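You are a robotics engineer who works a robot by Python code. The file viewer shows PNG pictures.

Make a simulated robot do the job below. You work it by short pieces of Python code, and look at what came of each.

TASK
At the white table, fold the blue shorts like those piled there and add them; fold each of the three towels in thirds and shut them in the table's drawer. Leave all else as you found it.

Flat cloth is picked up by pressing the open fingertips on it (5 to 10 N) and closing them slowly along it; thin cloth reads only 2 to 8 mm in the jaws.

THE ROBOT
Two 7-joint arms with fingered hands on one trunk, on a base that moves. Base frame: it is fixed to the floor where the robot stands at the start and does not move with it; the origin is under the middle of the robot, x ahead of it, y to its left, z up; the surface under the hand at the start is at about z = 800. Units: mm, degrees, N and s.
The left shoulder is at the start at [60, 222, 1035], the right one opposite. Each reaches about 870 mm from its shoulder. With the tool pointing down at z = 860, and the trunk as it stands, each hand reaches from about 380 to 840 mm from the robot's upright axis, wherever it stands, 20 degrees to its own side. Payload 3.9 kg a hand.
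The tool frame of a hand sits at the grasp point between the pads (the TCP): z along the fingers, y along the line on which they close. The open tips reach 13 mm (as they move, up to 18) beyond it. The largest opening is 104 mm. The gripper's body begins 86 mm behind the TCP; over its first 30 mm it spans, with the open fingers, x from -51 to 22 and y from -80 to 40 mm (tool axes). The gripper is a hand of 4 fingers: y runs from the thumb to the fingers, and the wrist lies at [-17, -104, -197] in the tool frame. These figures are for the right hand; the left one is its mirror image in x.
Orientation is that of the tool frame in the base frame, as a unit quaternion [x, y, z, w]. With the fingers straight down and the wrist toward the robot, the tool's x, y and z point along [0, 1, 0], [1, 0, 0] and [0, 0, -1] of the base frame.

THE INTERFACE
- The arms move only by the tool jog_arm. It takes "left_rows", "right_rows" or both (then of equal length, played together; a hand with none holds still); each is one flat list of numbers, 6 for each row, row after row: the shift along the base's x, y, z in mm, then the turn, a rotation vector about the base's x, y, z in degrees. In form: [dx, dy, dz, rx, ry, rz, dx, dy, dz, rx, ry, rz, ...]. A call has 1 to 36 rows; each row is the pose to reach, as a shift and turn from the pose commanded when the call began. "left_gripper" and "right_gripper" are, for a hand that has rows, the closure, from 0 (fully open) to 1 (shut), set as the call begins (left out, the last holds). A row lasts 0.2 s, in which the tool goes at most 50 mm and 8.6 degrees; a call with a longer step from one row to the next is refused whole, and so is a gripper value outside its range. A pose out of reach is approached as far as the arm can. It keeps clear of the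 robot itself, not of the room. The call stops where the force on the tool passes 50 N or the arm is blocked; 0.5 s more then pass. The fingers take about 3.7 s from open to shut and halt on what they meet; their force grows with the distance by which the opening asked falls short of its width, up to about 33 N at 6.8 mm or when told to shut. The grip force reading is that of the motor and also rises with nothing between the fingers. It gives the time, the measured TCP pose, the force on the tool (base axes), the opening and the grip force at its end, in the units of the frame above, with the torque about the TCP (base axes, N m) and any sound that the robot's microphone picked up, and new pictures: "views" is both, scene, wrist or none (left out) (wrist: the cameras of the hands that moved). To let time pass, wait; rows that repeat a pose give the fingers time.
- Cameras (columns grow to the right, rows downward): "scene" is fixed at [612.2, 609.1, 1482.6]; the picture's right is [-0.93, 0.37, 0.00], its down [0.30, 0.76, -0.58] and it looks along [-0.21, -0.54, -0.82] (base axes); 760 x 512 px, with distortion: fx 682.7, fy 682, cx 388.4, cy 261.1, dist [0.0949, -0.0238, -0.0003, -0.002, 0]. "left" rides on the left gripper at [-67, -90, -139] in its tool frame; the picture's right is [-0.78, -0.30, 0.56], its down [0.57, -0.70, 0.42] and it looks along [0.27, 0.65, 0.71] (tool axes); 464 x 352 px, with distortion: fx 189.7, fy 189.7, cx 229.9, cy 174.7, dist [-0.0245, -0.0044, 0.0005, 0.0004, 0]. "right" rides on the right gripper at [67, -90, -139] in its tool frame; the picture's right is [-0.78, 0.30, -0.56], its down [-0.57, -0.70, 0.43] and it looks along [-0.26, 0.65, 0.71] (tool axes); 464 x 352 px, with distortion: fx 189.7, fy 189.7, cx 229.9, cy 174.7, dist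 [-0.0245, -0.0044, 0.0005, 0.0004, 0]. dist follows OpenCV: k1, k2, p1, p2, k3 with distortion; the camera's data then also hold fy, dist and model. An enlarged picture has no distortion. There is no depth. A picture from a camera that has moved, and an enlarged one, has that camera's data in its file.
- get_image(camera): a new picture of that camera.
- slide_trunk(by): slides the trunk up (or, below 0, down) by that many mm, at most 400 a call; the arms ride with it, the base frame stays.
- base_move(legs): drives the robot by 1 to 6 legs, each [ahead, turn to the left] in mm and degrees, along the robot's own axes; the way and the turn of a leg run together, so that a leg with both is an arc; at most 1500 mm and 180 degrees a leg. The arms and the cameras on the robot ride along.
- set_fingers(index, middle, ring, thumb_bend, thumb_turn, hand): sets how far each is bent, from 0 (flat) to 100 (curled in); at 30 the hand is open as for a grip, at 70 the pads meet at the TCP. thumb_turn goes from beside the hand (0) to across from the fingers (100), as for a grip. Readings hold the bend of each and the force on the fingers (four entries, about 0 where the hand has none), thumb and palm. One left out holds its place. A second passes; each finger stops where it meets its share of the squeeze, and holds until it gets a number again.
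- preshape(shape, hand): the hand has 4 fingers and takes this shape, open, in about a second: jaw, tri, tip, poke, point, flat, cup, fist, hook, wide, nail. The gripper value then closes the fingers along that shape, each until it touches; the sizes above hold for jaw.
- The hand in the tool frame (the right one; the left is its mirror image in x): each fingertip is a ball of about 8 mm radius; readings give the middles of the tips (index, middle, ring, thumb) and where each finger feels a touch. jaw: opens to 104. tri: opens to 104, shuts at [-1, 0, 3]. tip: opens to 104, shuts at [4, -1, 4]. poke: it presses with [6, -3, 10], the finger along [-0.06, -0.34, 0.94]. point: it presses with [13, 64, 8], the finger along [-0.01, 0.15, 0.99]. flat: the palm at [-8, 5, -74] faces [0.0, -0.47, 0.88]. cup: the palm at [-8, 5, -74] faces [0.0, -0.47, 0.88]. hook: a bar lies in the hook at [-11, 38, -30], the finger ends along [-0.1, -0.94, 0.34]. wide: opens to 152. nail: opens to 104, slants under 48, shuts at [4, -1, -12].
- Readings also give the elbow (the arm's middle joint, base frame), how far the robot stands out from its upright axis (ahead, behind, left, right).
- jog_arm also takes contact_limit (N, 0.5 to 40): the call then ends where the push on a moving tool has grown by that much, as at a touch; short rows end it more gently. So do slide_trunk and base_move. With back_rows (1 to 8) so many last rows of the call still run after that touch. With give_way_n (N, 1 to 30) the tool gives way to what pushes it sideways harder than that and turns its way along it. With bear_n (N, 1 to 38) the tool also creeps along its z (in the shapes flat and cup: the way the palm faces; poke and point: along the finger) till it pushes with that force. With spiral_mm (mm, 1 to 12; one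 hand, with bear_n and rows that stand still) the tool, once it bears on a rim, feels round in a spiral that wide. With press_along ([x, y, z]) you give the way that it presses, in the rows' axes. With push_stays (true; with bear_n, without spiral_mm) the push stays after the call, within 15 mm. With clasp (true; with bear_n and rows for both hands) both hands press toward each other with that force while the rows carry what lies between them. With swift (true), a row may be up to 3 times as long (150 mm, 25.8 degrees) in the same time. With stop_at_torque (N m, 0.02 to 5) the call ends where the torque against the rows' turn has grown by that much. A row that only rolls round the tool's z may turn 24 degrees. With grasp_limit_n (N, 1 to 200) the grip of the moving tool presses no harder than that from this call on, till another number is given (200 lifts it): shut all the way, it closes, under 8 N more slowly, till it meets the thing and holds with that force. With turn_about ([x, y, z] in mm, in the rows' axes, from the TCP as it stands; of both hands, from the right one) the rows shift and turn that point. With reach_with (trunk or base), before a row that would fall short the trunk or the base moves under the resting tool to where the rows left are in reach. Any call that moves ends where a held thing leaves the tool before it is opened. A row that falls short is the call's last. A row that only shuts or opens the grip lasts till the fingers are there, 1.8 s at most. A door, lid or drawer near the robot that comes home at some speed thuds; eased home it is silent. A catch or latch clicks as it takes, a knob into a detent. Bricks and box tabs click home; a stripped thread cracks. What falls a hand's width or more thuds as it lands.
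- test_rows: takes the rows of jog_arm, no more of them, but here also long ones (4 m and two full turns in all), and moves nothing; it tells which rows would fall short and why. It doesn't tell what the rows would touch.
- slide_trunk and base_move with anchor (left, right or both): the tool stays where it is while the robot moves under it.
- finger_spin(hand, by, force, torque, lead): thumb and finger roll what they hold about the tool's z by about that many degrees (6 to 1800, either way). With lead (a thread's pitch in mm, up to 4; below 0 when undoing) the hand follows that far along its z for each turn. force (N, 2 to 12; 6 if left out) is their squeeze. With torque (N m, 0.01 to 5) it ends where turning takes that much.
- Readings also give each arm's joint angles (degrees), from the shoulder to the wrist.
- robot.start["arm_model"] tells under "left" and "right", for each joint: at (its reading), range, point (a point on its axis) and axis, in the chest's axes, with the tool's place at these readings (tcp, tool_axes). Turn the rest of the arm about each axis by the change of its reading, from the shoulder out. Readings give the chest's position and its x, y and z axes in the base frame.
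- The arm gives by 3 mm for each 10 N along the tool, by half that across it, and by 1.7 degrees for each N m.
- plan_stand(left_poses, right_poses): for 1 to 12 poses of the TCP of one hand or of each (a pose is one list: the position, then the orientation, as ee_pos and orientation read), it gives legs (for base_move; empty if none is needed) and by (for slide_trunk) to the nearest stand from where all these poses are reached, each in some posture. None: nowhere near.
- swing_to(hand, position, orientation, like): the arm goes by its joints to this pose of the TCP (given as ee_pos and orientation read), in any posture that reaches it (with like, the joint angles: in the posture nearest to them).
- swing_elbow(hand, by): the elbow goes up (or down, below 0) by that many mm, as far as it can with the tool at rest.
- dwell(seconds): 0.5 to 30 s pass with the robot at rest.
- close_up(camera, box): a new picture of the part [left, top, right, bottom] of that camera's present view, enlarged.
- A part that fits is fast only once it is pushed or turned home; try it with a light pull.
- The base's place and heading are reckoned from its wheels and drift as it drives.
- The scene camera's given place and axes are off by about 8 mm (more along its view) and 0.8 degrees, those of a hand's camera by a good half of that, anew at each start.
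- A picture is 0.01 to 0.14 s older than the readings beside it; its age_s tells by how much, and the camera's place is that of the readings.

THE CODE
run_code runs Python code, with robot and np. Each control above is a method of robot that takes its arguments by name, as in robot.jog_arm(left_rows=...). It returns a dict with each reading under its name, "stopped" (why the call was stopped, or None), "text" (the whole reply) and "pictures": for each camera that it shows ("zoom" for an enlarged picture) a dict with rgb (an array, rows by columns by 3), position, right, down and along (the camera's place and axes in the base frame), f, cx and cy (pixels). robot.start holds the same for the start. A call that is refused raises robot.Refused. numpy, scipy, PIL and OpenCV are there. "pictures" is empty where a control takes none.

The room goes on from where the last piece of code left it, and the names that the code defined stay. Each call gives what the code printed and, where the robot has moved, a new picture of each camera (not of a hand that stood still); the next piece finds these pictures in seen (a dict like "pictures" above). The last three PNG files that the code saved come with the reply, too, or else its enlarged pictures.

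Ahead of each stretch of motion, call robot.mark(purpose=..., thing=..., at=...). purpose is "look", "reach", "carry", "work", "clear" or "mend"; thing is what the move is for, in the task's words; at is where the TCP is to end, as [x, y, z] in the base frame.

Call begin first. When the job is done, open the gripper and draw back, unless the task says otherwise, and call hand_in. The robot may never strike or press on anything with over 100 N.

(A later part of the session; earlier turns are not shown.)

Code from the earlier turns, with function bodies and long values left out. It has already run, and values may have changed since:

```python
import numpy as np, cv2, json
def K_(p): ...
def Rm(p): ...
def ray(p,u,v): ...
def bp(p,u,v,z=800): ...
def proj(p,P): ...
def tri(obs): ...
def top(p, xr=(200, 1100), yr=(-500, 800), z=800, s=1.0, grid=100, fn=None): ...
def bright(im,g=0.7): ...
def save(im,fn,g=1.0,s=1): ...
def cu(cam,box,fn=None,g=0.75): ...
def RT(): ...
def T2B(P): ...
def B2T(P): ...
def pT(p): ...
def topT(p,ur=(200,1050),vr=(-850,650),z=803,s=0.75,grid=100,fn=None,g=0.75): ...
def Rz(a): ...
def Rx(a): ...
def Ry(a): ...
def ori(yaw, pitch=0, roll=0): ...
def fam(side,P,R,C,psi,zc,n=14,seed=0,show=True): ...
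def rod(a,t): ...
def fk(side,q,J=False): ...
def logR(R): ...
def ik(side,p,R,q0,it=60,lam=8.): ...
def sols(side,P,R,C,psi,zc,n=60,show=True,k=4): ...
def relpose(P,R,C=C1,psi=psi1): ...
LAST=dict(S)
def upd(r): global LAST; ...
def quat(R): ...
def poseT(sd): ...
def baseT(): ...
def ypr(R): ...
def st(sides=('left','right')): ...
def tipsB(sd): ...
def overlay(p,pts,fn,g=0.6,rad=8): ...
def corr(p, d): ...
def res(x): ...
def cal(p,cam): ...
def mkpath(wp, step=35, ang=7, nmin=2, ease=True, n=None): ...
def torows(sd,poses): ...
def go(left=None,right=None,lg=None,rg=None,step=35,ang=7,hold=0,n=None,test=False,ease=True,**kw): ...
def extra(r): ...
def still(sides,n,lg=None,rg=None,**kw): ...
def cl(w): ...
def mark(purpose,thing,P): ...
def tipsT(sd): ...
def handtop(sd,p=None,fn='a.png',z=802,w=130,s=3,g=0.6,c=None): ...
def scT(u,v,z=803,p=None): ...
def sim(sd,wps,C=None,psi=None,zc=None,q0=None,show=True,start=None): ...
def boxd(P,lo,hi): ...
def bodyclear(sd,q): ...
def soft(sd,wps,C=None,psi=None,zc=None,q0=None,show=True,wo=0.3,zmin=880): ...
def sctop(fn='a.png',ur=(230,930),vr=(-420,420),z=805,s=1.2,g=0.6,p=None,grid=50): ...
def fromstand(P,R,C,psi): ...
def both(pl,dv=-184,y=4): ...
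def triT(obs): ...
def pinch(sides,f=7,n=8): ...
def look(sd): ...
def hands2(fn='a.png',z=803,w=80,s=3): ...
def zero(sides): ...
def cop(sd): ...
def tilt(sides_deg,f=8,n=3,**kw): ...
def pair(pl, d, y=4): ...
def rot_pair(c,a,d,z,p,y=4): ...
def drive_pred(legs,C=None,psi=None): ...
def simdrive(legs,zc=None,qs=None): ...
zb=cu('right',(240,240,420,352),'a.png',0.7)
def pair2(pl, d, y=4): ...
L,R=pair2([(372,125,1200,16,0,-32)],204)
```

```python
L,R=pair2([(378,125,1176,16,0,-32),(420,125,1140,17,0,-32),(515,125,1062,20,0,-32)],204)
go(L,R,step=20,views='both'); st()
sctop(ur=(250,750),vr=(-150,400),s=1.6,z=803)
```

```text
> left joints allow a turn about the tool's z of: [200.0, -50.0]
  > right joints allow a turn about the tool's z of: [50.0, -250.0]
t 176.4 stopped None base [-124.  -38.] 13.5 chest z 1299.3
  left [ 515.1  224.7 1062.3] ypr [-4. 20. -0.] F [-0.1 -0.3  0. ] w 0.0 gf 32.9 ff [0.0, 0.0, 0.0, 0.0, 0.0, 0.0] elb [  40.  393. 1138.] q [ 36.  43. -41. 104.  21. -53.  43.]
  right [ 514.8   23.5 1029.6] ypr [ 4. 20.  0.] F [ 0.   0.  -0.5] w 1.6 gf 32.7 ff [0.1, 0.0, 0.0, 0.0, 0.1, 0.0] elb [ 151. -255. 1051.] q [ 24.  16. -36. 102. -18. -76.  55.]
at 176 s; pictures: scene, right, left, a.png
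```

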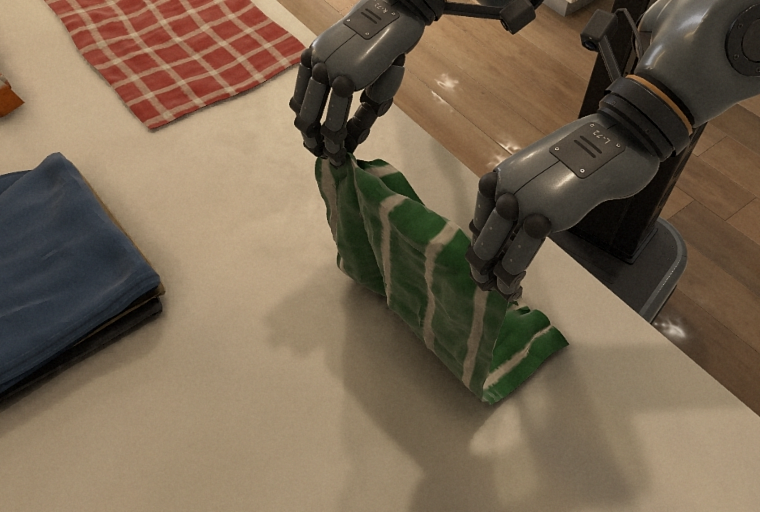

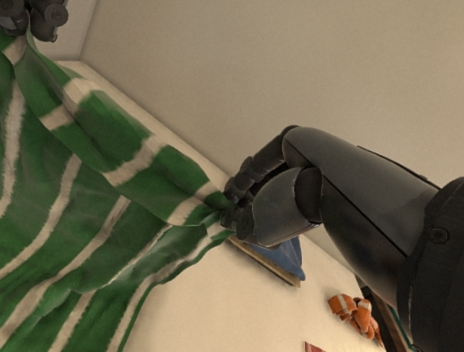

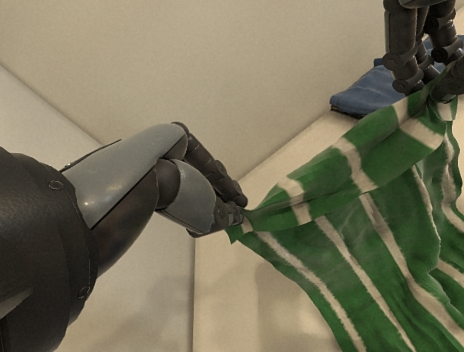

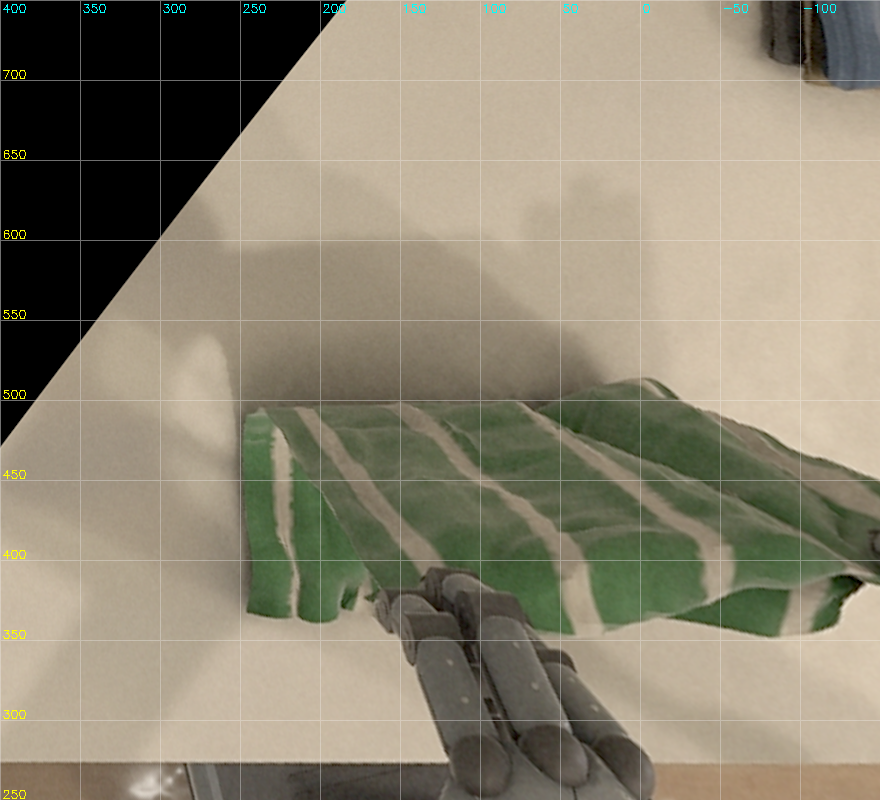

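```python
r=upd(robot.slide_trunk(by=-150,anchor='both')); extra(r); st()
L,R=pair2([(600,125,975,26,0,-32),(672,125,897,32,4,-30),(650,125,880,30,18,-22),(610,125,848,18,28,-10),(584,125,828,4,30,0)],204)
sim('left',L); sim('right',R); t=go(L,R,test=True)
```

```text
t 179.8 stopped None base [-124.  -38.] 13.5 chest z 1151.2
  left [ 515.2  225.1 1062.9] ypr [-4. 20. -0.] F [-0.  -0.1 -0.3] w 0.0 gf 32.9 ff [0.0, 0.1, 0.0, 0.0, 0.1, 0.0] elb [  78.  409. 1056.] q [ 50.  48. -35. 109.  37. -68.  40.]
  right [ 515.4   24.3 1030.9] ypr [ 4. 20.  0.] F [-0.1 -0.2 -0.6] w 1.6 gf 32.8 ff [0.1, 0.0, 0.0, 0.0, 0.1, 0.1] elb [ 212. -221.  949.] q [ 39.  14. -29. 108.  -9. -95.  46.]
left [600.  225.7 975. ] [-4. 26.  0.] [ 50.  36. -42.  87.  24. -46.  40.] err 0 0 elb [ 101.  366. 1023.] wr(rob) [599. 158. -45.]
left [672.  225.9 897. ] [-4. 32.  0.] [ 53.  21. -44.  55.  13. -23.  41.] err 0 0 elb [ 135.  299. 1008.] wr(rob) [ 657.  145. -143.]
left [650. 226. 880.] [-4. 30.  0.] [ 49.  24. -44.  62.  12. -26.  42.] err 0 0 elb [119. 312. 995.] wr(rob) [ 639.  149. -153.]
left [610.  225.9 848. ] [-4. 18.  0.] [ 49.  29. -49.  70.  25. -39.  37.] err 0 0 elb [ 111.  334. 1003.] wr(rob) [ 628.  150. -149.]
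left [584.  225.9 828. ] [-4.  4.  0.] [ 54.  29. -51.  68.  40. -51.  30.] err 0 0 elb [ 126.  332. 1023.] wr(rob) [ 643.  143. -134.]
right [600.   24.3 943. ] [ 4. 26. -0.] [ 36.  17. -32.  91. -15. -69.  54.] err 0 0 elb [ 204. -239.  940.] wr(rob) [538. -95. -77.]
right [676.   24.1 867. ] [ 4. 32.  0.] [ 40.  15. -34.  64. -26. -46.  69.] err 0 0 elb [ 216. -221.  952.] wr(rob) [ 600. -111. -173.]
right [668.  24. 858.] [ 4. 30. -0.] [ 39.  15. -35.  65. -24. -48.  67.] err 0 0 elb [ 213. -222.  949.] wr(rob) [ 596. -110. -175.]
right [638.   24.1 838. ] [ 4. 18. -0.] [ 39.  14. -33.  70. -10. -58.  56.] err 0 0 elb [ 211. -219.  948.] wr(rob) [ 595. -107. -158.]
right [614.   24.1 828. ] [ 4.  4. -0.] [ 43.  13. -30.  69.   3. -70.  47.] err 0 0 elb [ 222. -205.  960.] wr(rob) [ 613. -109. -134.]
13 rows: every row is in reach
left fingertips at the last pose, as now bent (base frame): [[502.0, 374.0, 823.0], [501.0, 392.0, 824.0], [493.0, 409.0, 827.0], [489.0, 381.0, 824.0]]
right fingertips at the last pose, as now bent (base frame): [[589.0, 206.0, 824.0], [597.0, 188.0, 824.0], [596.0, 168.0, 827.0], [577.0, 191.0, 826.0]]
at 180 s; pictures: scene
```

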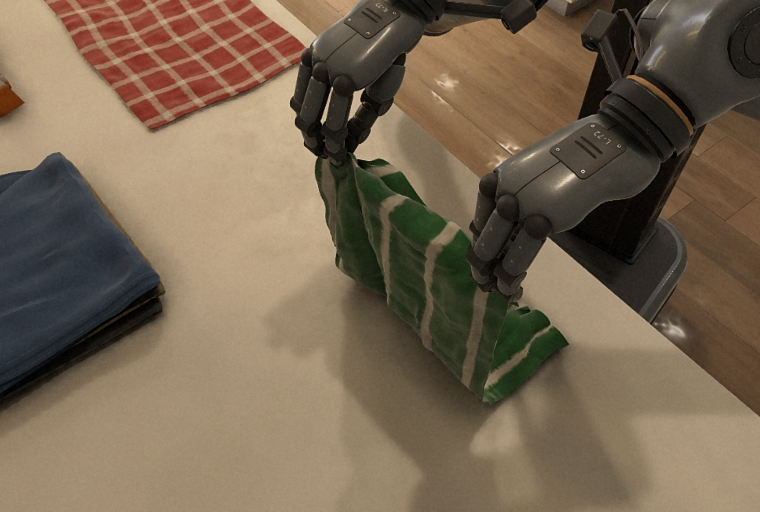

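```python
go(L,R,step=20,ang=5,views='both'); st()
sctop(ur=(250,750),vr=(-150,400),s=1.6,z=805)
```

```text
> left joints allow a turn about the tool's z of: [50.0, -40.0]
  > right joints allow a turn about the tool's z of: [40.0, -80.0]
t 184.6 stopped None base [-124.  -38.] 13.5 chest z 1150.0
  left [583.8 225.4 827.5] ypr [-4.  4. -0.] F [ 0.4 -0.6  0.3] w 0.0 gf 33.3 ff [0.0, 0.0, 0.1, 0.0, 0.0, 0.0] elb [ 125.  331. 1018.] q [ 53.  29. -50.  69.  39. -52.  30.]
  right [613.3  24.5 827.4] ypr [4. 4. 0.] F [-0.5  0.1 -0.2] w 1.6 gf 33.2 ff [0.0, 0.1, 0.0, 0.1, 0.0, 0.0] elb [ 219. -204.  958.] q [ 42.  12. -30.  69.   2. -69.  47.]
at 185 s; pictures: scene, right, left, a.png
```

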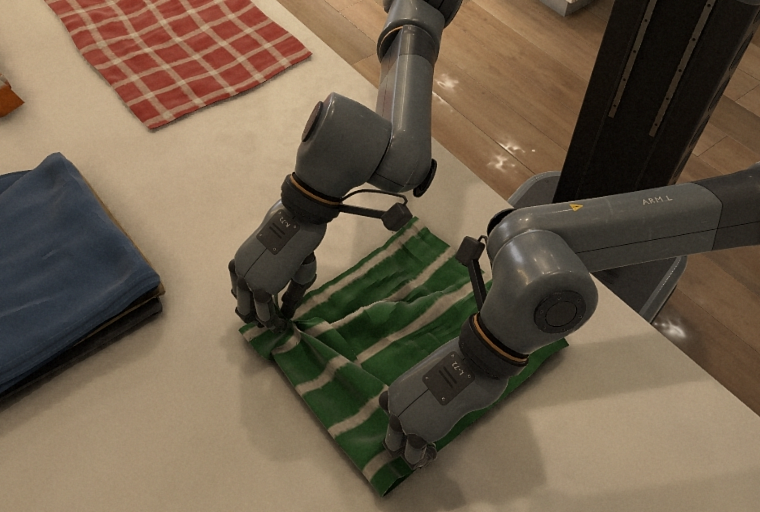

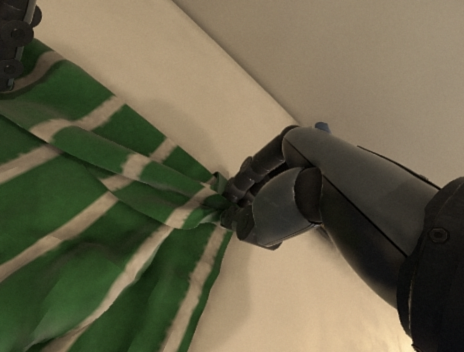

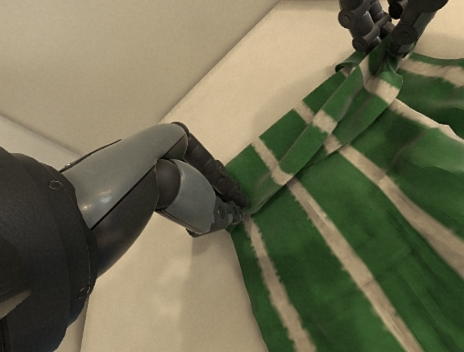

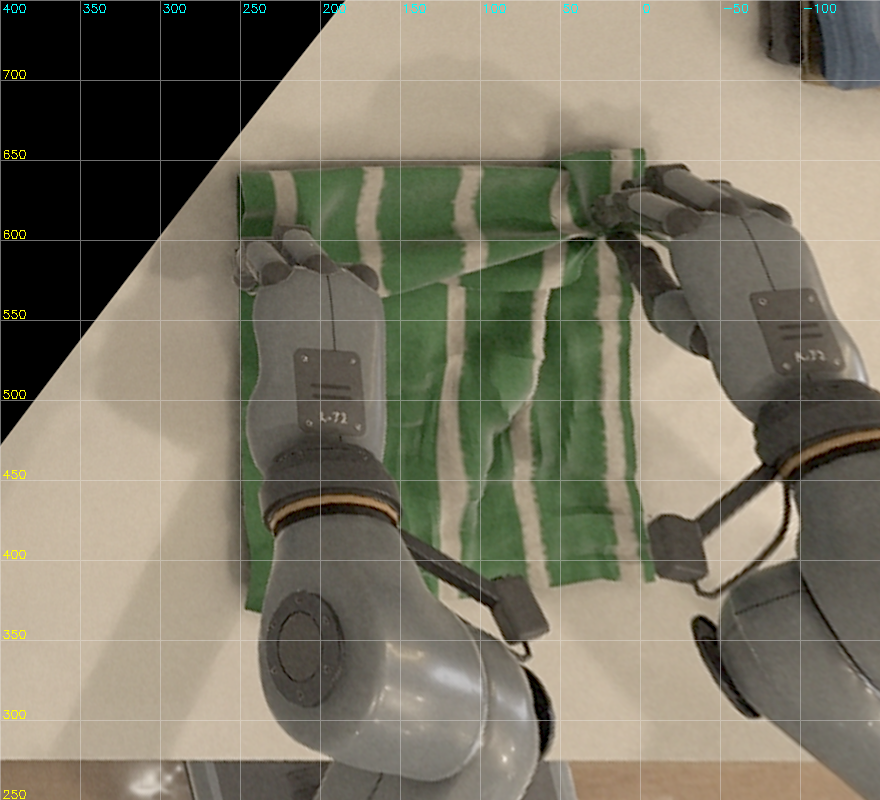

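```python
go([((583,226,820),ori(-2,0))],[((612,24,819),ori(2,0))],step=6,contact_limit=2.5)
still(('left','right'),2,bear_n=3); st()
def spread(dl,dr,wl,wr,dirn=(-1,0,0),f=3,rate=2.8):
    n=int(np.ceil(max(dl,dr)/rate))+1; a={}
    for sd,d,w in (('left',dl,wl),('right',dr,wr)):
        rows=[]
        for i in range(1,n+1): rows+=list(T2B(np.array(dirn,float)*min(d,rate*i)))+[0,0,0]
        a[sd+'_rows']=[float(x) for x in rows]; a[sd+'_gripper']=cl(w)
    r=upd(robot.jog_arm(**a,bear_n=f,views='both')); extra(r); return r
spread(24,37,48,74); st()
sctop(ur=(250,750),vr=(-150,400),s=1.6,z=805)
```

```text
STOPPED stopped in row 2 (left hand): the force on the tool changed by as much as was asked; the commanded pose now lies on the row's line, as far along as the tool got
  > left joints allow a turn about the tool's z of: [40.0, -40.0]
  > right joints allow a turn about the tool's z of: [40.0, -80.0]
  > stopped in row 2 (left hand): the force on the tool changed by as much as was asked; the commanded pose now lies on the row's line, as far along as the tool got
  > left joints allow a turn about the tool's z of: [40.0, -40.0]
  > right joints allow a turn about the tool's z of: [40.0, -80.0]
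t 186.6 stopped None base [-124.  -38.] 13.5 chest z 1149.0
  left [583.6 226.5 822.2] ypr [-3.  1.  0.] F [ 0.1 -1.4  2.1] w 0.0 gf 32.3 ff [0.0, 0.0, 0.1, 0.1, 0.0, 0.1] elb [ 134.  323. 1022.] q [ 55.  28. -50.  66.  40. -54.  30.]
  right [612.1  23.9 818. ] ypr [ 2.  1. -0.] F [-0.3  0.5 -0.1] w 1.6 gf 32.9 ff [0.1, 0.1, 0.0, 0.0, 0.0, 0.1] elb [ 230. -204.  969.] q [ 46.  14. -33.  66.   8. -71.  50.]
  > left joints allow a turn about the tool's z of: [60.0, -40.0]
  > right joints allow a turn about the tool's z of: [40.0, -100.0]
t 190.1 stopped None base [-124.  -38.] 13.5 chest z 1148.9
  left [559.4 226.7 816.6] ypr [-3.  1.  0.] F [ 1.2 -0.2  2.7] w 48.6 gf 0.0 ff [0.0, 0.0, 0.0, 0.1, 0.1, 0.0] elb [ 114.  341. 1009.] q [ 50.  31. -50.  74.  38. -56.  32.]
  right [576.3  24.  813.1] ypr [ 2.  1. -0.] F [ 0.9 -0.2  3.4] w 46.7 gf 0.5 ff [0.0, 0.0, 0.1, 0.0, 0.1, 0.0] elb [ 210. -219.  946.] q [ 39.  14. -34.  76.   4. -75.  52.]
at 190 s; pictures: scene, right, left, a.png
```

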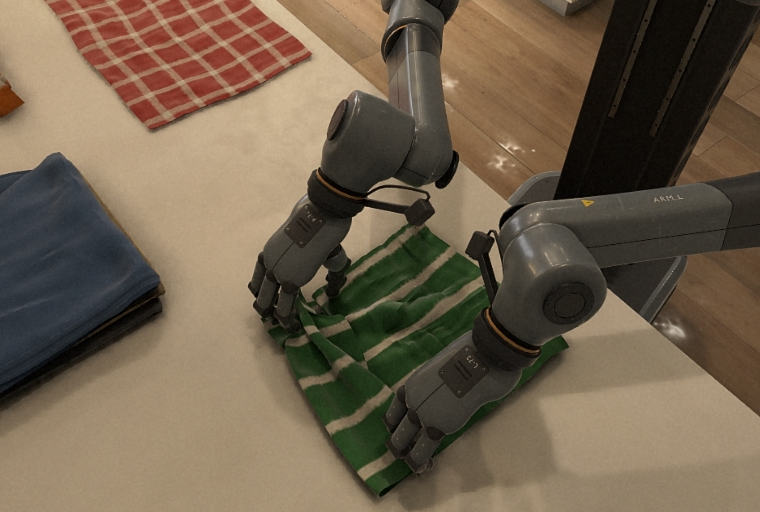

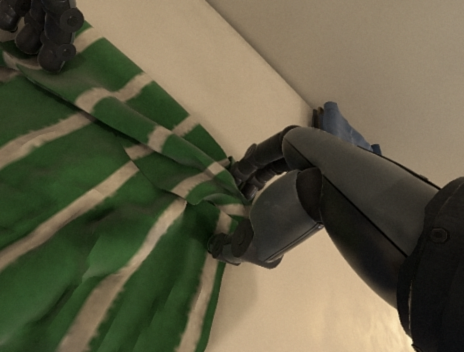

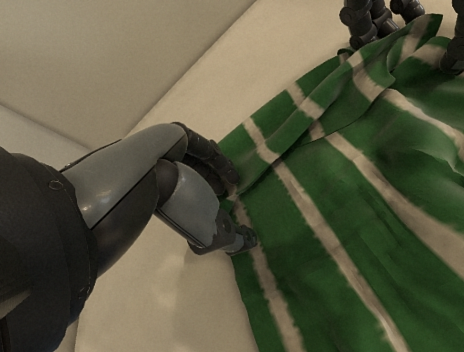

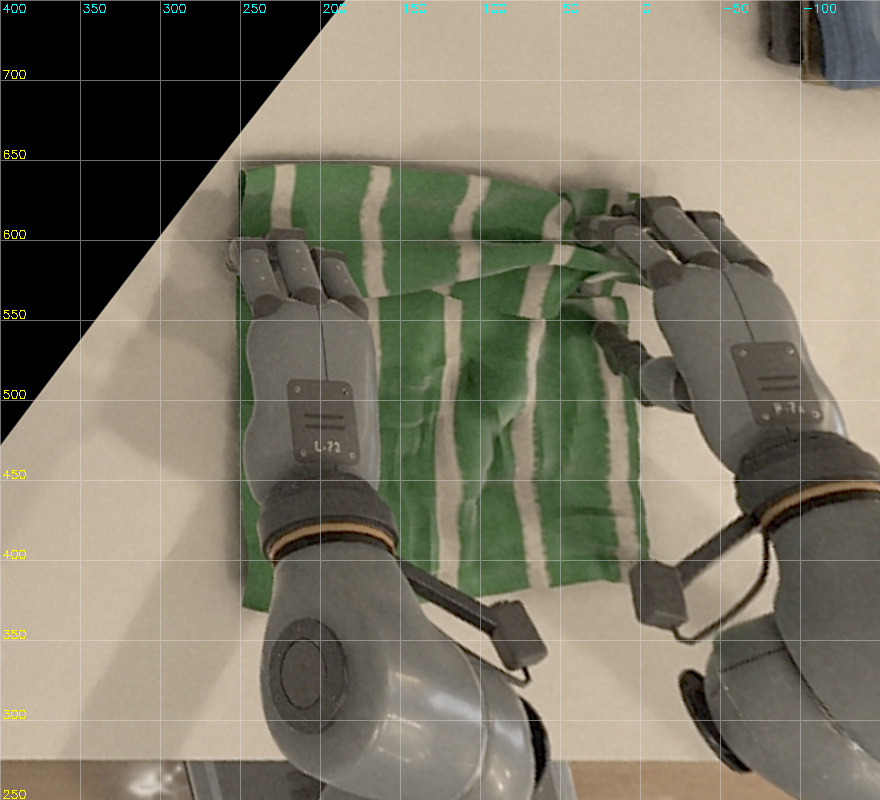

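```python
mark('clear','green towel',(520,240,900))
go([((557,228,850),ori(-3,0)),((530,245,910),ori(-6,0))],[((575,22,850),ori(2,0)),((530,5,910),ori(6,0))],step=24,views='both'); st()
za=cu('scene',(230,200,590,512),'b.png',0.5)
sctop(ur=(300,720),vr=(-80,330),s=2.2,z=806,p=za)
```

```text
> left joints allow a turn about the tool's z of: [70.0, -110.0]
  > right joints allow a turn about the tool's z of: [70.0, -140.0]
t 191.9 stopped None base [-124.  -38.] 13.5 chest z 1149.0
  left [530.3 245.7 908.5] ypr [-6. -0.  0.] F [ 0.3 -0.1 -0.2] w 48.3 gf 0.1 ff [0.1, 0.1, 0.1, 0.1, 0.0, 0.0] elb [ 102.  379. 1036.] q [ 51.  40. -43.  88.  46. -68.  28.]
  right [529.1   4.6 907.7] ypr [ 6.  0. -0.] F [-0.2 -0.3 -0.4] w 75.8 gf 0.0 ff [0.0, 0.0, 0.0, 0.0, 0.0, 0.1] elb [ 208. -240.  943.] q [ 37.  17. -28.  97.   8. -92.  44.]
at 192 s; pictures: scene, right, left, b.png, a.png
```

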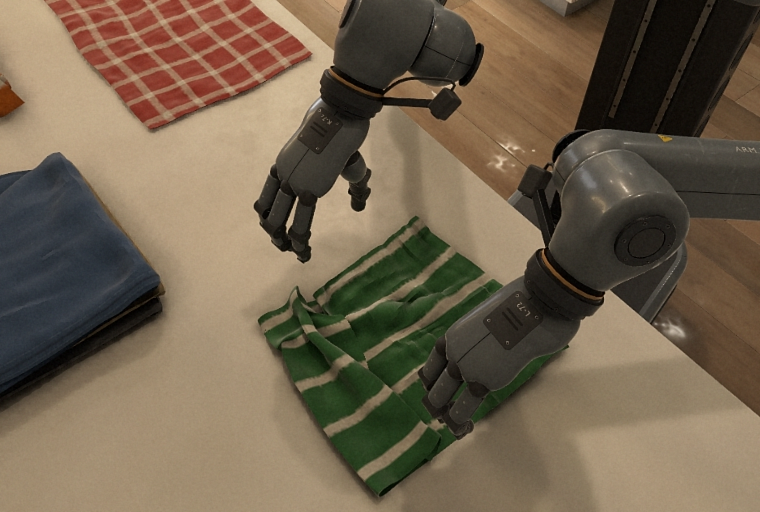

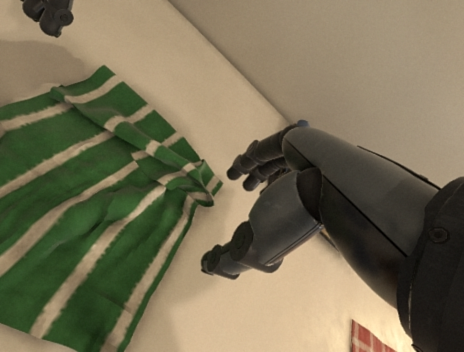

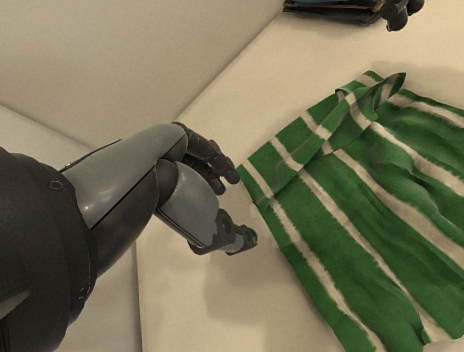

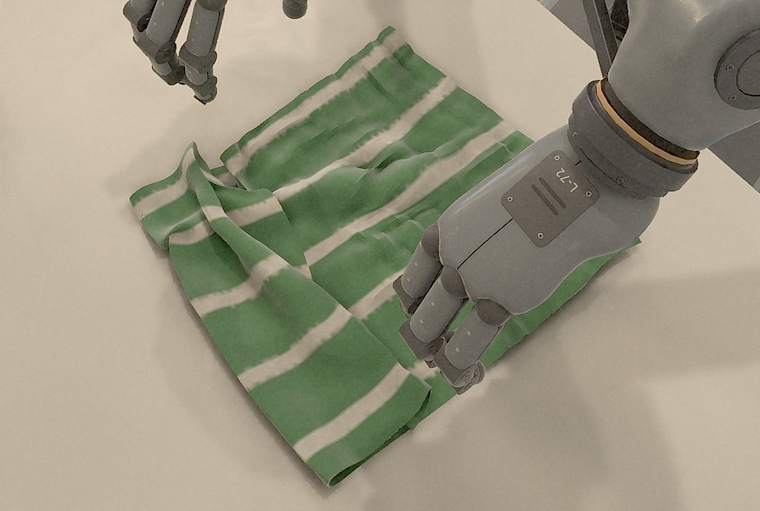

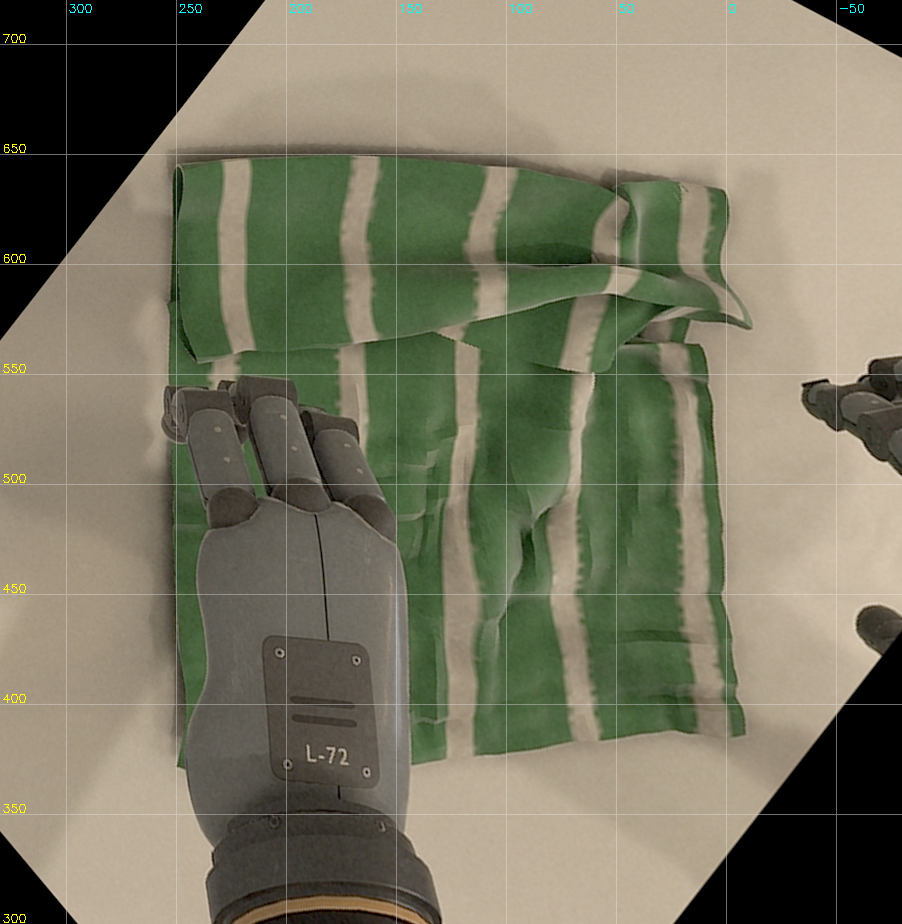

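```python
mark('mend','green towel',(512,226,814))
go([((512,226,835),ori(0))],[((523,22,835),ori(3))],lg=cl(52),rg=cl(52),step=18,views='both'); st(); zero(('left','right'))
hands2('a.png',z=804,w=90,s=2.6)
z=cu('scene',(270,200,600,480)); overlay(cal(z,'scene'),np.vstack([tipsB('left'),tipsB('right')]),'b.png',0.5)
```

```text
> left joints allow a turn about the tool's z of: [80.0, -40.0]
  > right joints allow a turn about the tool's z of: [40.0, -130.0]
t 193.6 stopped None base [-124.  -38.] 13.5 chest z 1148.9
  left [511.9 225.5 834.4] ypr [-0.  0. -0.] F [ 0.3 -0.2 -0.1] w 51.5 gf 0.0 ff [0.1, 0.0, 0.0, 0.1, 0.0, 0.0] elb [  82.  371. 1001.] q [ 44.  37. -48.  90.  35. -64.  40.]
  right [523.   22.7 835.3] ypr [ 3. -0.  0.] F [-0.4  0.  -0.1] w 52.5 gf 0.0 ff [0.0, 0.0, 0.1, 0.0, 0.1, 0.1] elb [ 190. -236.  927.] q [ 33.  15. -34.  91.   3. -85.  52.]
at 194 s; pictures: scene, right, left, a.png, b.png
```

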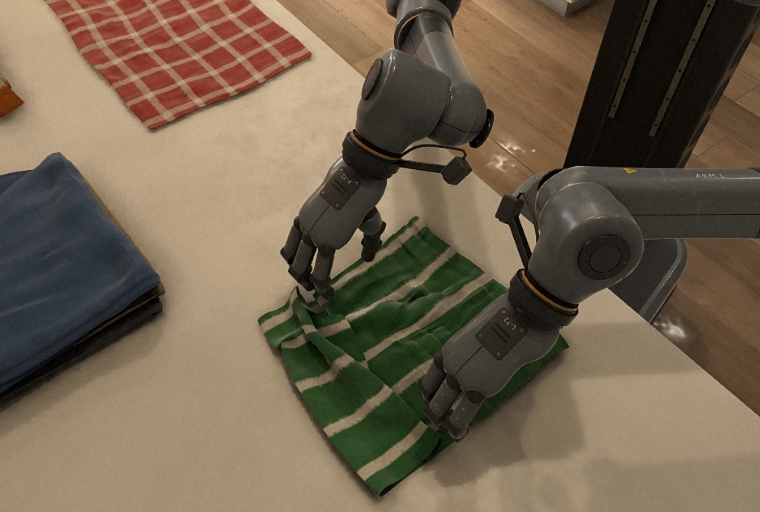

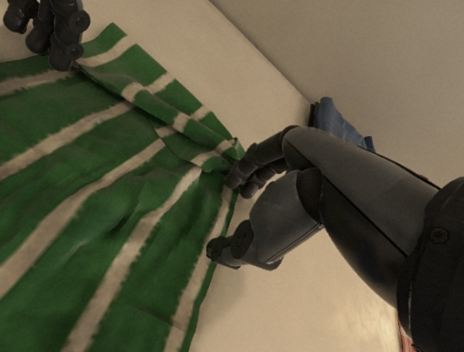

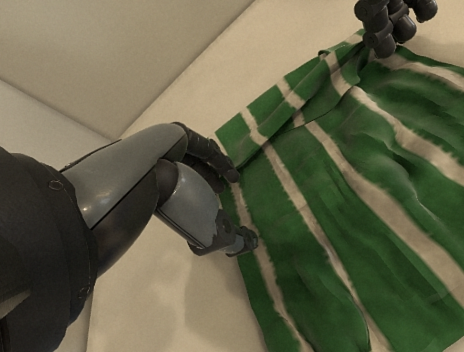

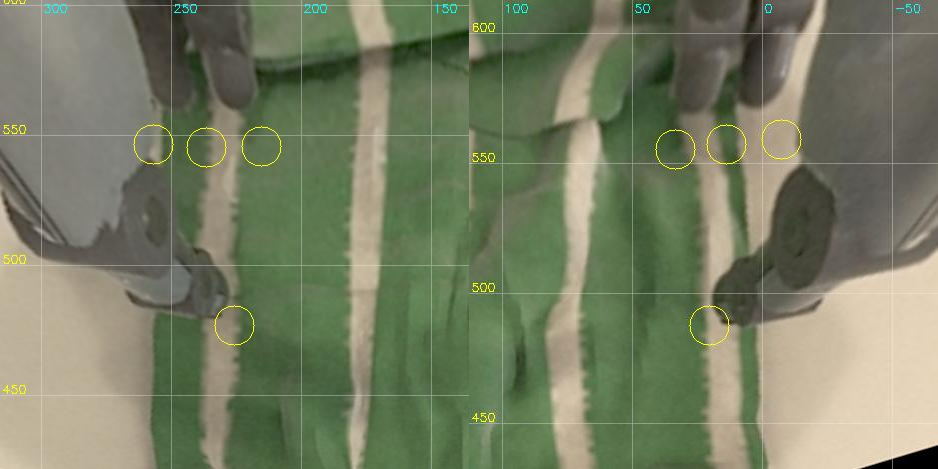

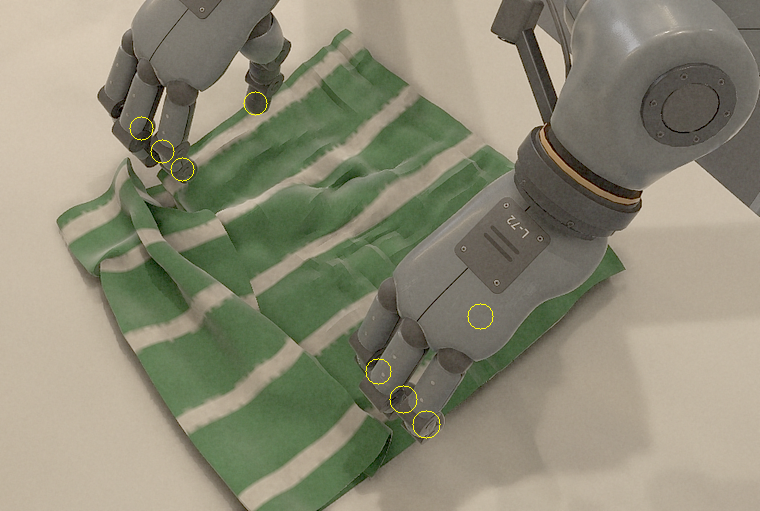

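```python
go([((514,230,817),ori(0))],[((526,26,815),ori(3))],lg=cl(56),rg=cl(56),step=10,contact_limit=5)
still(('left','right'),4,bear_n=8); st(); print(cop('left'),cop('right'))
still(('left','right'),9,lg=1,rg=1,bear_n=8); st(); print(LAST['left_fingertips'],LAST['right_fingertips'])
z=cu('scene',(270,200,600,480),'b.png',0.5)
go([((514,230,840),ori(0)),((520,231,900),ori(-2,5))],[((526,26,838),ori(3)),((526,25,898),ori(3,5))],step=12,views='both'); st()
```

```text
> left joints allow a turn about the tool's z of: [80.0, -40.0]
  > right joints allow a turn about the tool's z of: [40.0, -130.0]
  > left joints allow a turn about the tool's z of: [80.0, -40.0]
  > right joints allow a turn about the tool's z of: [40.0, -120.0]
t 196.3 stopped None base [-124.  -38.] 13.5 chest z 1148.8
  left [514.4 229.5 814.5] ypr [-0.  0. -0.] F [0.3 0.9 7.4] w 55.0 gf 0.1 ff [0.1, 0.0, 0.1, 0.1, 0.1, 0.0] elb [ 80. 366. 994.] q [ 43.  36. -48.  86.  33. -61.  39.]
  right [526.2  25.9 812.3] ypr [3. 0. 0.] F [ 0.8 -0.7  8.8] w 55.7 gf 0.1 ff [0.1, 0.0, 0.0, 0.1, 0.0, 0.0] elb [ 184. -235.  923.] q [ 32.  15. -35.  87.   1. -80.  53.]
(array([ 6., 22.]), array([ 1. ,  0.1, -7.5])) (array([ -6., -17.]), array([-0.7,  1.3, -8.9]))
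  > left joints allow a turn about the tool's z of: [80.0, -40.0]
  > right joints allow a turn about the tool's z of: [40.0, -120.0]
t 201.1 stopped None base [-124.  -38.] 13.5 chest z 1148.8
  left [513.4 228.5 815.3] ypr [-0.  0.  0.] F [-1.2 -1.2  8.1] w 0.0 gf 33.1 ff [0.0, 0.0, 0.0, 0.1, 0.0, 0.0] elb [ 80. 366. 994.] q [ 43.  36. -48.  87.  34. -61.  39.]
  right [525.   26.1 812.5] ypr [3. 1. 0.] F [0.  0.4 8. ] w 0.0 gf 32.3 ff [0.0, 0.1, 0.1, 0.1, 0.1, 0.0] elb [ 184. -235.  922.] q [ 32.  15. -35.  88.   1. -80.  53.]
[[-7.0, 4.8, 4.3], [11.6, 4.9, 4.3], [29.0, 0.5, -0.2], [1.2, -9.9, 4.4]] [[6.5, 2.8, 3.6], [-11.4, 1.3, 3.6], [-29.3, 0.2, 0.3], [0.4, -13.2, 2.5]]
  > left joints allow a turn about the tool's z of: [90.0, -40.0]
  > right joints allow a turn about the tool's z of: [40.0, -150.0]
t 203.2 stopped None base [-124.  -38.] 13.5 chest z 1148.8
  left [520.5 232.6 894.3] ypr [-2.  4. -0.] F [ 0.2 -0.3 -0.3] w 0.0 gf 33.2 ff [0.0, 0.0, 0.0, 0.1, 0.0, 0.0] elb [  83.  381. 1015.] q [ 46.  40. -43.  94.  37. -66.  37.]
  right [527.4  24.9 891.9] ypr [ 3.  4. -0.] F [-0.2  0.1 -0.4] w 0.0 gf 33.1 ff [0.1, 0.0, 0.0, 0.0, 0.1, 0.0] elb [ 198. -232.  934.] q [ 36.  15. -32.  96.   1. -89.  51.]
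at 203 s; pictures: scene, right, left, b.png
```

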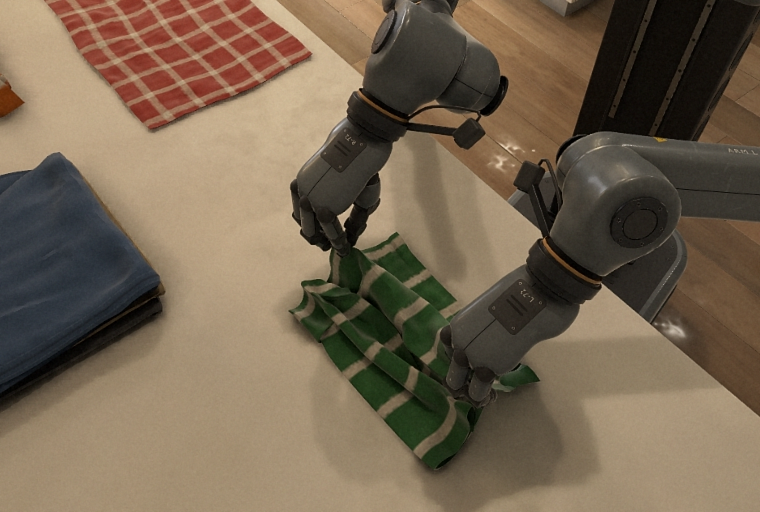

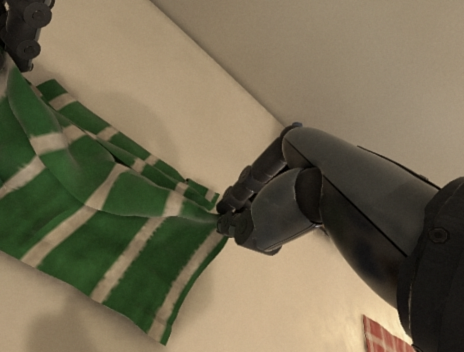

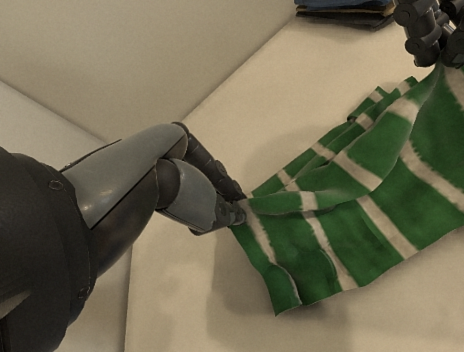

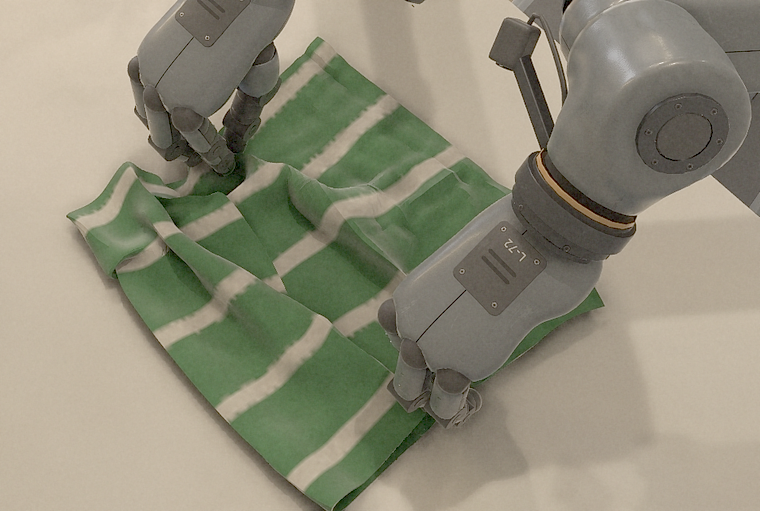

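```python
mark('work','green towel',(405,235,830))
L,R=pair2([(560,128,970,14,2,-2),(630,128,1060,24,0,-2),(665,128,1105,28,0,-2)],216)
t=go(L,R,test=True)
if 'every row' in t['text']:
    go(L,R,step=24,hold=2,views='both'); st(); z=cu('scene',(150,150,500,512),'b.png',0.5)
```

```text
9 rows: every row is in reach
left fingertips at the last pose, as now bent (base frame): [[579.0, 406.0, 1102.0], [577.0, 424.0, 1103.0], [568.0, 440.0, 1105.0], [566.0, 411.0, 1096.0]]
right fingertips at the last pose, as now bent (base frame): [[634.0, 212.0, 1101.0], [639.0, 195.0, 1100.0], [643.0, 177.0, 1103.0], [623.0, 201.0, 1095.0]]
  > left joints allow a turn about the tool's z of: [50.0, -50.0]
  > right joints allow a turn about the tool's z of: [60.0, -110.0]
t 206.4 stopped None base [-124.  -38.] 13.5 chest z 1148.9
  left [ 665.2  234.8 1104.3] ypr [-4. 29.  0.] F [ 0.  -0.3 -0.2] w 0.0 gf 32.7 ff [0.0, 0.0, 0.0, 0.1, 0.0, 0.1] elb [ 161.  333. 1100.] q [ 69.  32. -39.  69.  37. -49.  28.]
  right [ 665.4   19.4 1102.7] ypr [ 4. 28.  0.] F [ 0.1 -0.1 -0.3] w 0.0 gf 32.7 ff [0.1, 0.0, 0.0, 0.0, 0.1, 0.0] elb [ 274. -212. 1035.] q [ 58.  20. -26.  80.  -0. -74.  46.]
at 206 s; pictures: scene, right, left, b.png
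```

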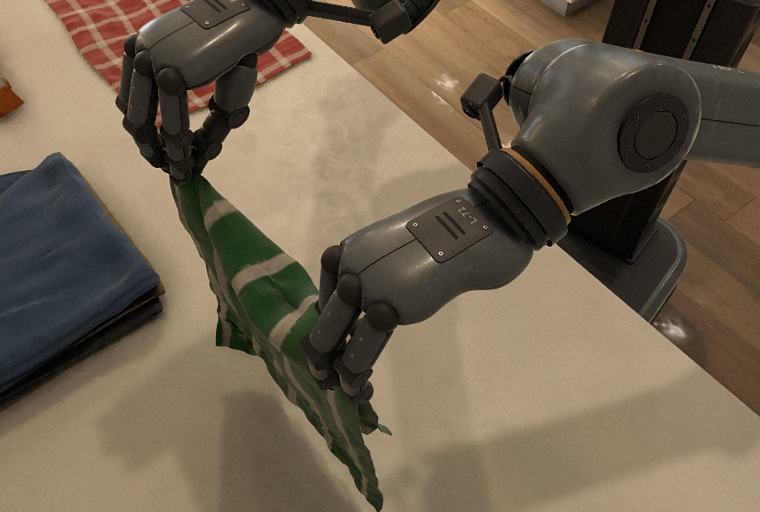

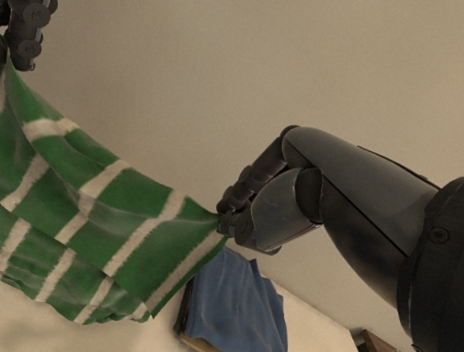

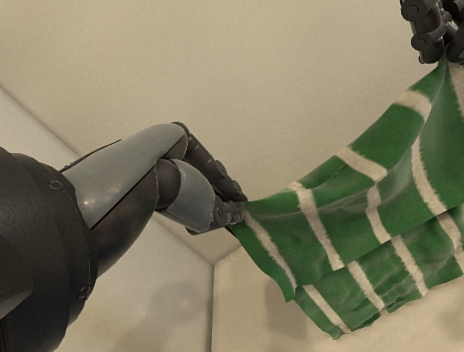

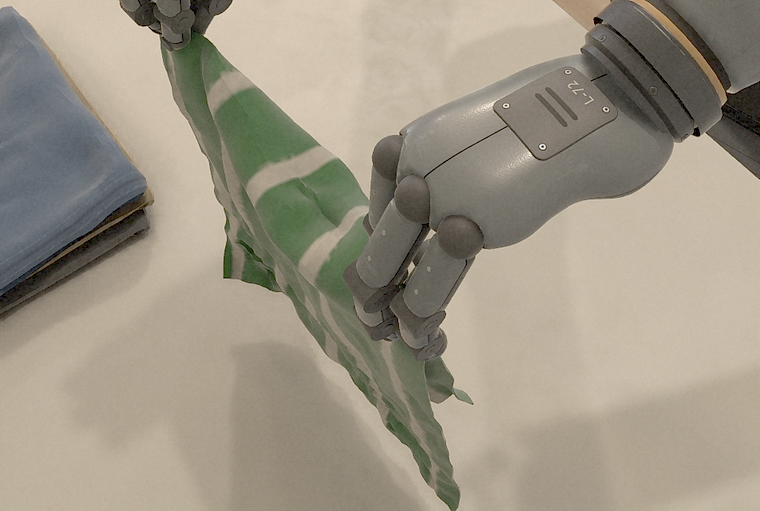

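```python
print(triT([('scene',seen['scene'],381,511),('left',seen['left'],335,338)]),triT([('scene',seen['scene'],391,434),('left',seen['left'],286,302)]))
L,R=pair2([(672,128,1080,28,0,-2),(640,128,1045,27,0,-2),(520,128,930,24,0,-2)],223)
t=go(L,R,test=True)
if 'every row' in t['text']:
    go(L,R,step=22,views='both'); st(); sctop(ur=(300,750),vr=(-80,330),s=2,z=804)
```

```text
(array([659., 267., 839.]), array([3.9, 3.9])) (array([642., 262., 988.]), array([1.8, 1.8]))
9 rows: every row is in reach
left fingertips at the last pose, as now bent (base frame): [[437.0, 370.0, 927.0], [439.0, 389.0, 928.0], [427.0, 404.0, 931.0], [425.0, 379.0, 924.0]]
right fingertips at the last pose, as now bent (base frame): [[495.0, 169.0, 926.0], [500.0, 152.0, 925.0], [504.0, 134.0, 929.0], [484.0, 157.0, 921.0]]
  > left joints allow a turn about the tool's z of: [200.0, -60.0]
  > right joints allow a turn about the tool's z of: [70.0, -260.0]
t 211.5 stopped None base [-124.  -38.] 13.5 chest z 1149.3
  left [519.4 240.2 930.2] ypr [-4. 24. -0.] F [ 0.2 -0.3 -0.3] w 0.0 gf 33.3 ff [0.0, 0.1, 0.1, 0.1, 0.0, 0.0] elb [ 31. 397. 985.] q [ 34.  43. -38. 104.  20. -50.  41.]
  right [519.4  16.9 928.4] ypr [ 4. 24. -0.] F [-0.1 -0.2 -0.3] w 0.0 gf 32.7 ff [0.0, 0.0, 0.1, 0.0, 0.1, 0.1] elb [ 171. -272.  916.] q [ 27.  21. -38. 107. -17. -78.  57.]
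at 212 s; pictures: scene, right, left, a.png
```

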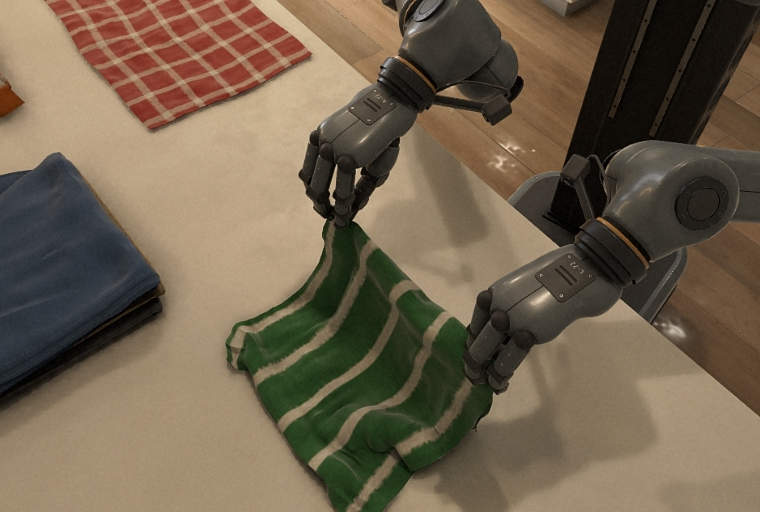

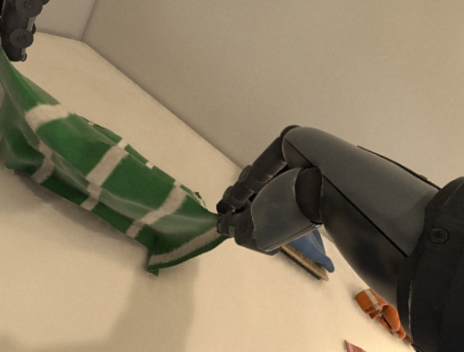

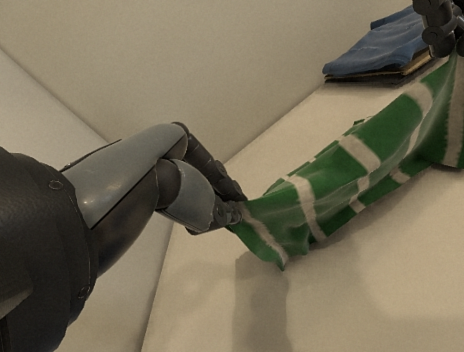

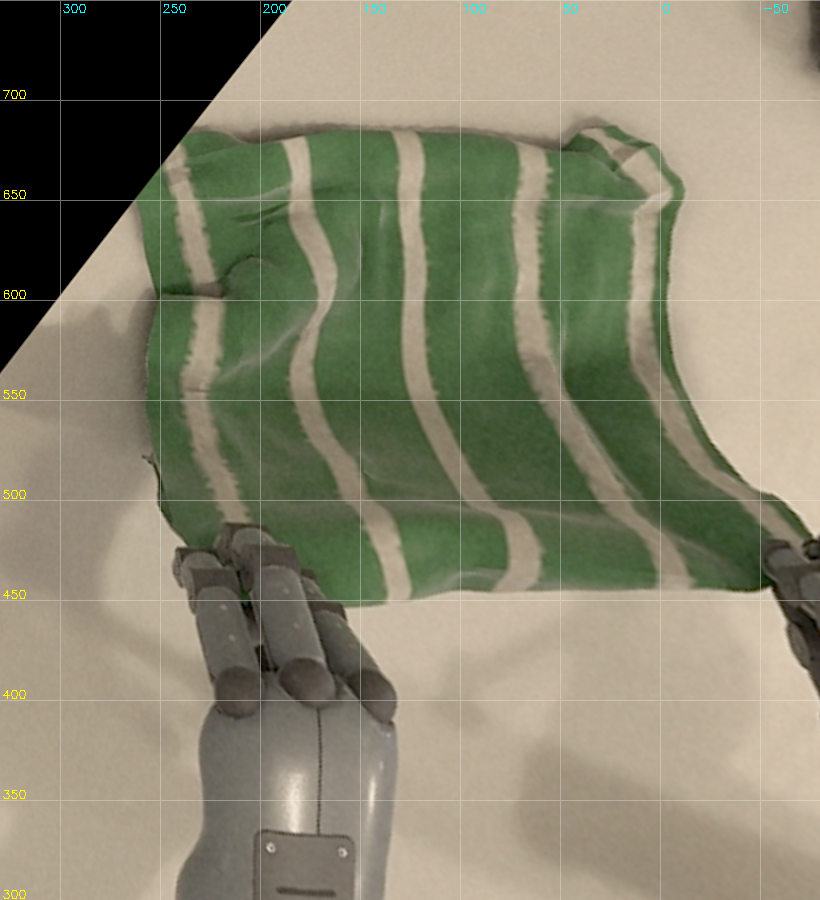

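```python
L,R=pair2([(465,128,885,26,0,-2),(398,128,829,30,0,-2)],224)
go(L,R,step=18); st()
mark('clear','green towel',(330,240,900))
still(('left','right'),2,lg=cl(18),rg=cl(18))
L,R=pair2([(370,128,828,30,0,-2),(340,128,832,28,0,-2),(335,128,885,12,0,0)],226)
t=go(L,R,test=True)
if 'every row' in t['text']:
    go(L,R,step=18,views='both'); st(); sctop(ur=(280,730),vr=(-80,330),s=2,z=805)
```

```text
> left joints allow a turn about the tool's z of: [330.0, -50.0]
  > right joints allow a turn about the tool's z of: [60.0, -340.0]
t 214.6 stopped None base [-124.  -38.] 13.5 chest z 1149.0
  left [398.1 240.1 829. ] ypr [-4. 30.  0.] F [ 0.2 -0.1  0. ] w 0.0 gf 32.8 ff [0.0, 0.0, 0.0, 0.1, 0.0, 0.0] elb [-116.  381.  926.] q [  2.  43. -34. 116.  -9. -34.  49.]
  right [397.7  15.9 827.3] ypr [ 4. 30.  0.] F [-0.3  0.1 -0.2] w 0.0 gf 33.3 ff [0.0, 0.0, 0.0, 0.0, 0.1, 0.1] elb [  69. -320.  879.] q [  7.  24. -53. 113. -43. -73.  74.]
  > left joints allow a turn about the tool's z of: [330.0, -50.0]
  > right joints allow a turn about the tool's z of: [60.0, -340.0]
6 rows: every row is in reach
left fingertips at the last pose, as now bent (base frame): [[273.0, 321.0, 885.0], [269.0, 339.0, 885.0], [264.0, 359.0, 889.0], [238.0, 321.0, 878.0]]
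right fingertips at the last pose, as now bent (base frame): [[331.0, 122.0, 884.0], [338.0, 104.0, 884.0], [344.0, 85.0, 887.0], [302.0, 102.0, 878.0]]
  > left joints allow a turn about the tool's z of: [230.0, -60.0]
  > right joints allow a turn about the tool's z of: [40.0, -290.0]
t 217.8 stopped None base [-124.  -38.] 13.5 chest z 1148.1
  left [334.4 241.1 885.2] ypr [-4. 12.  0.] F [ 0.  -0.2 -0.6] w 19.5 gf 0.0 ff [0.0, 0.1, 0.0, 0.0, 0.1, 0.1] elb [-103.  446. 1001.] q [  8.  61. -32. 136.  20. -60.  48.]
  right [335.3  15.8 884.3] ypr [ 4. 12.  0.] F [-0.2 -0.2 -0.4] w 18.6 gf 0.1 ff [0.0, 0.1, 0.1, 0.0, 0.1, 0.1] elb [  65. -272.  868.] q [  8.  14. -50. 128. -28. -96.  55.]
at 218 s; pictures: scene, right, left, a.png
```

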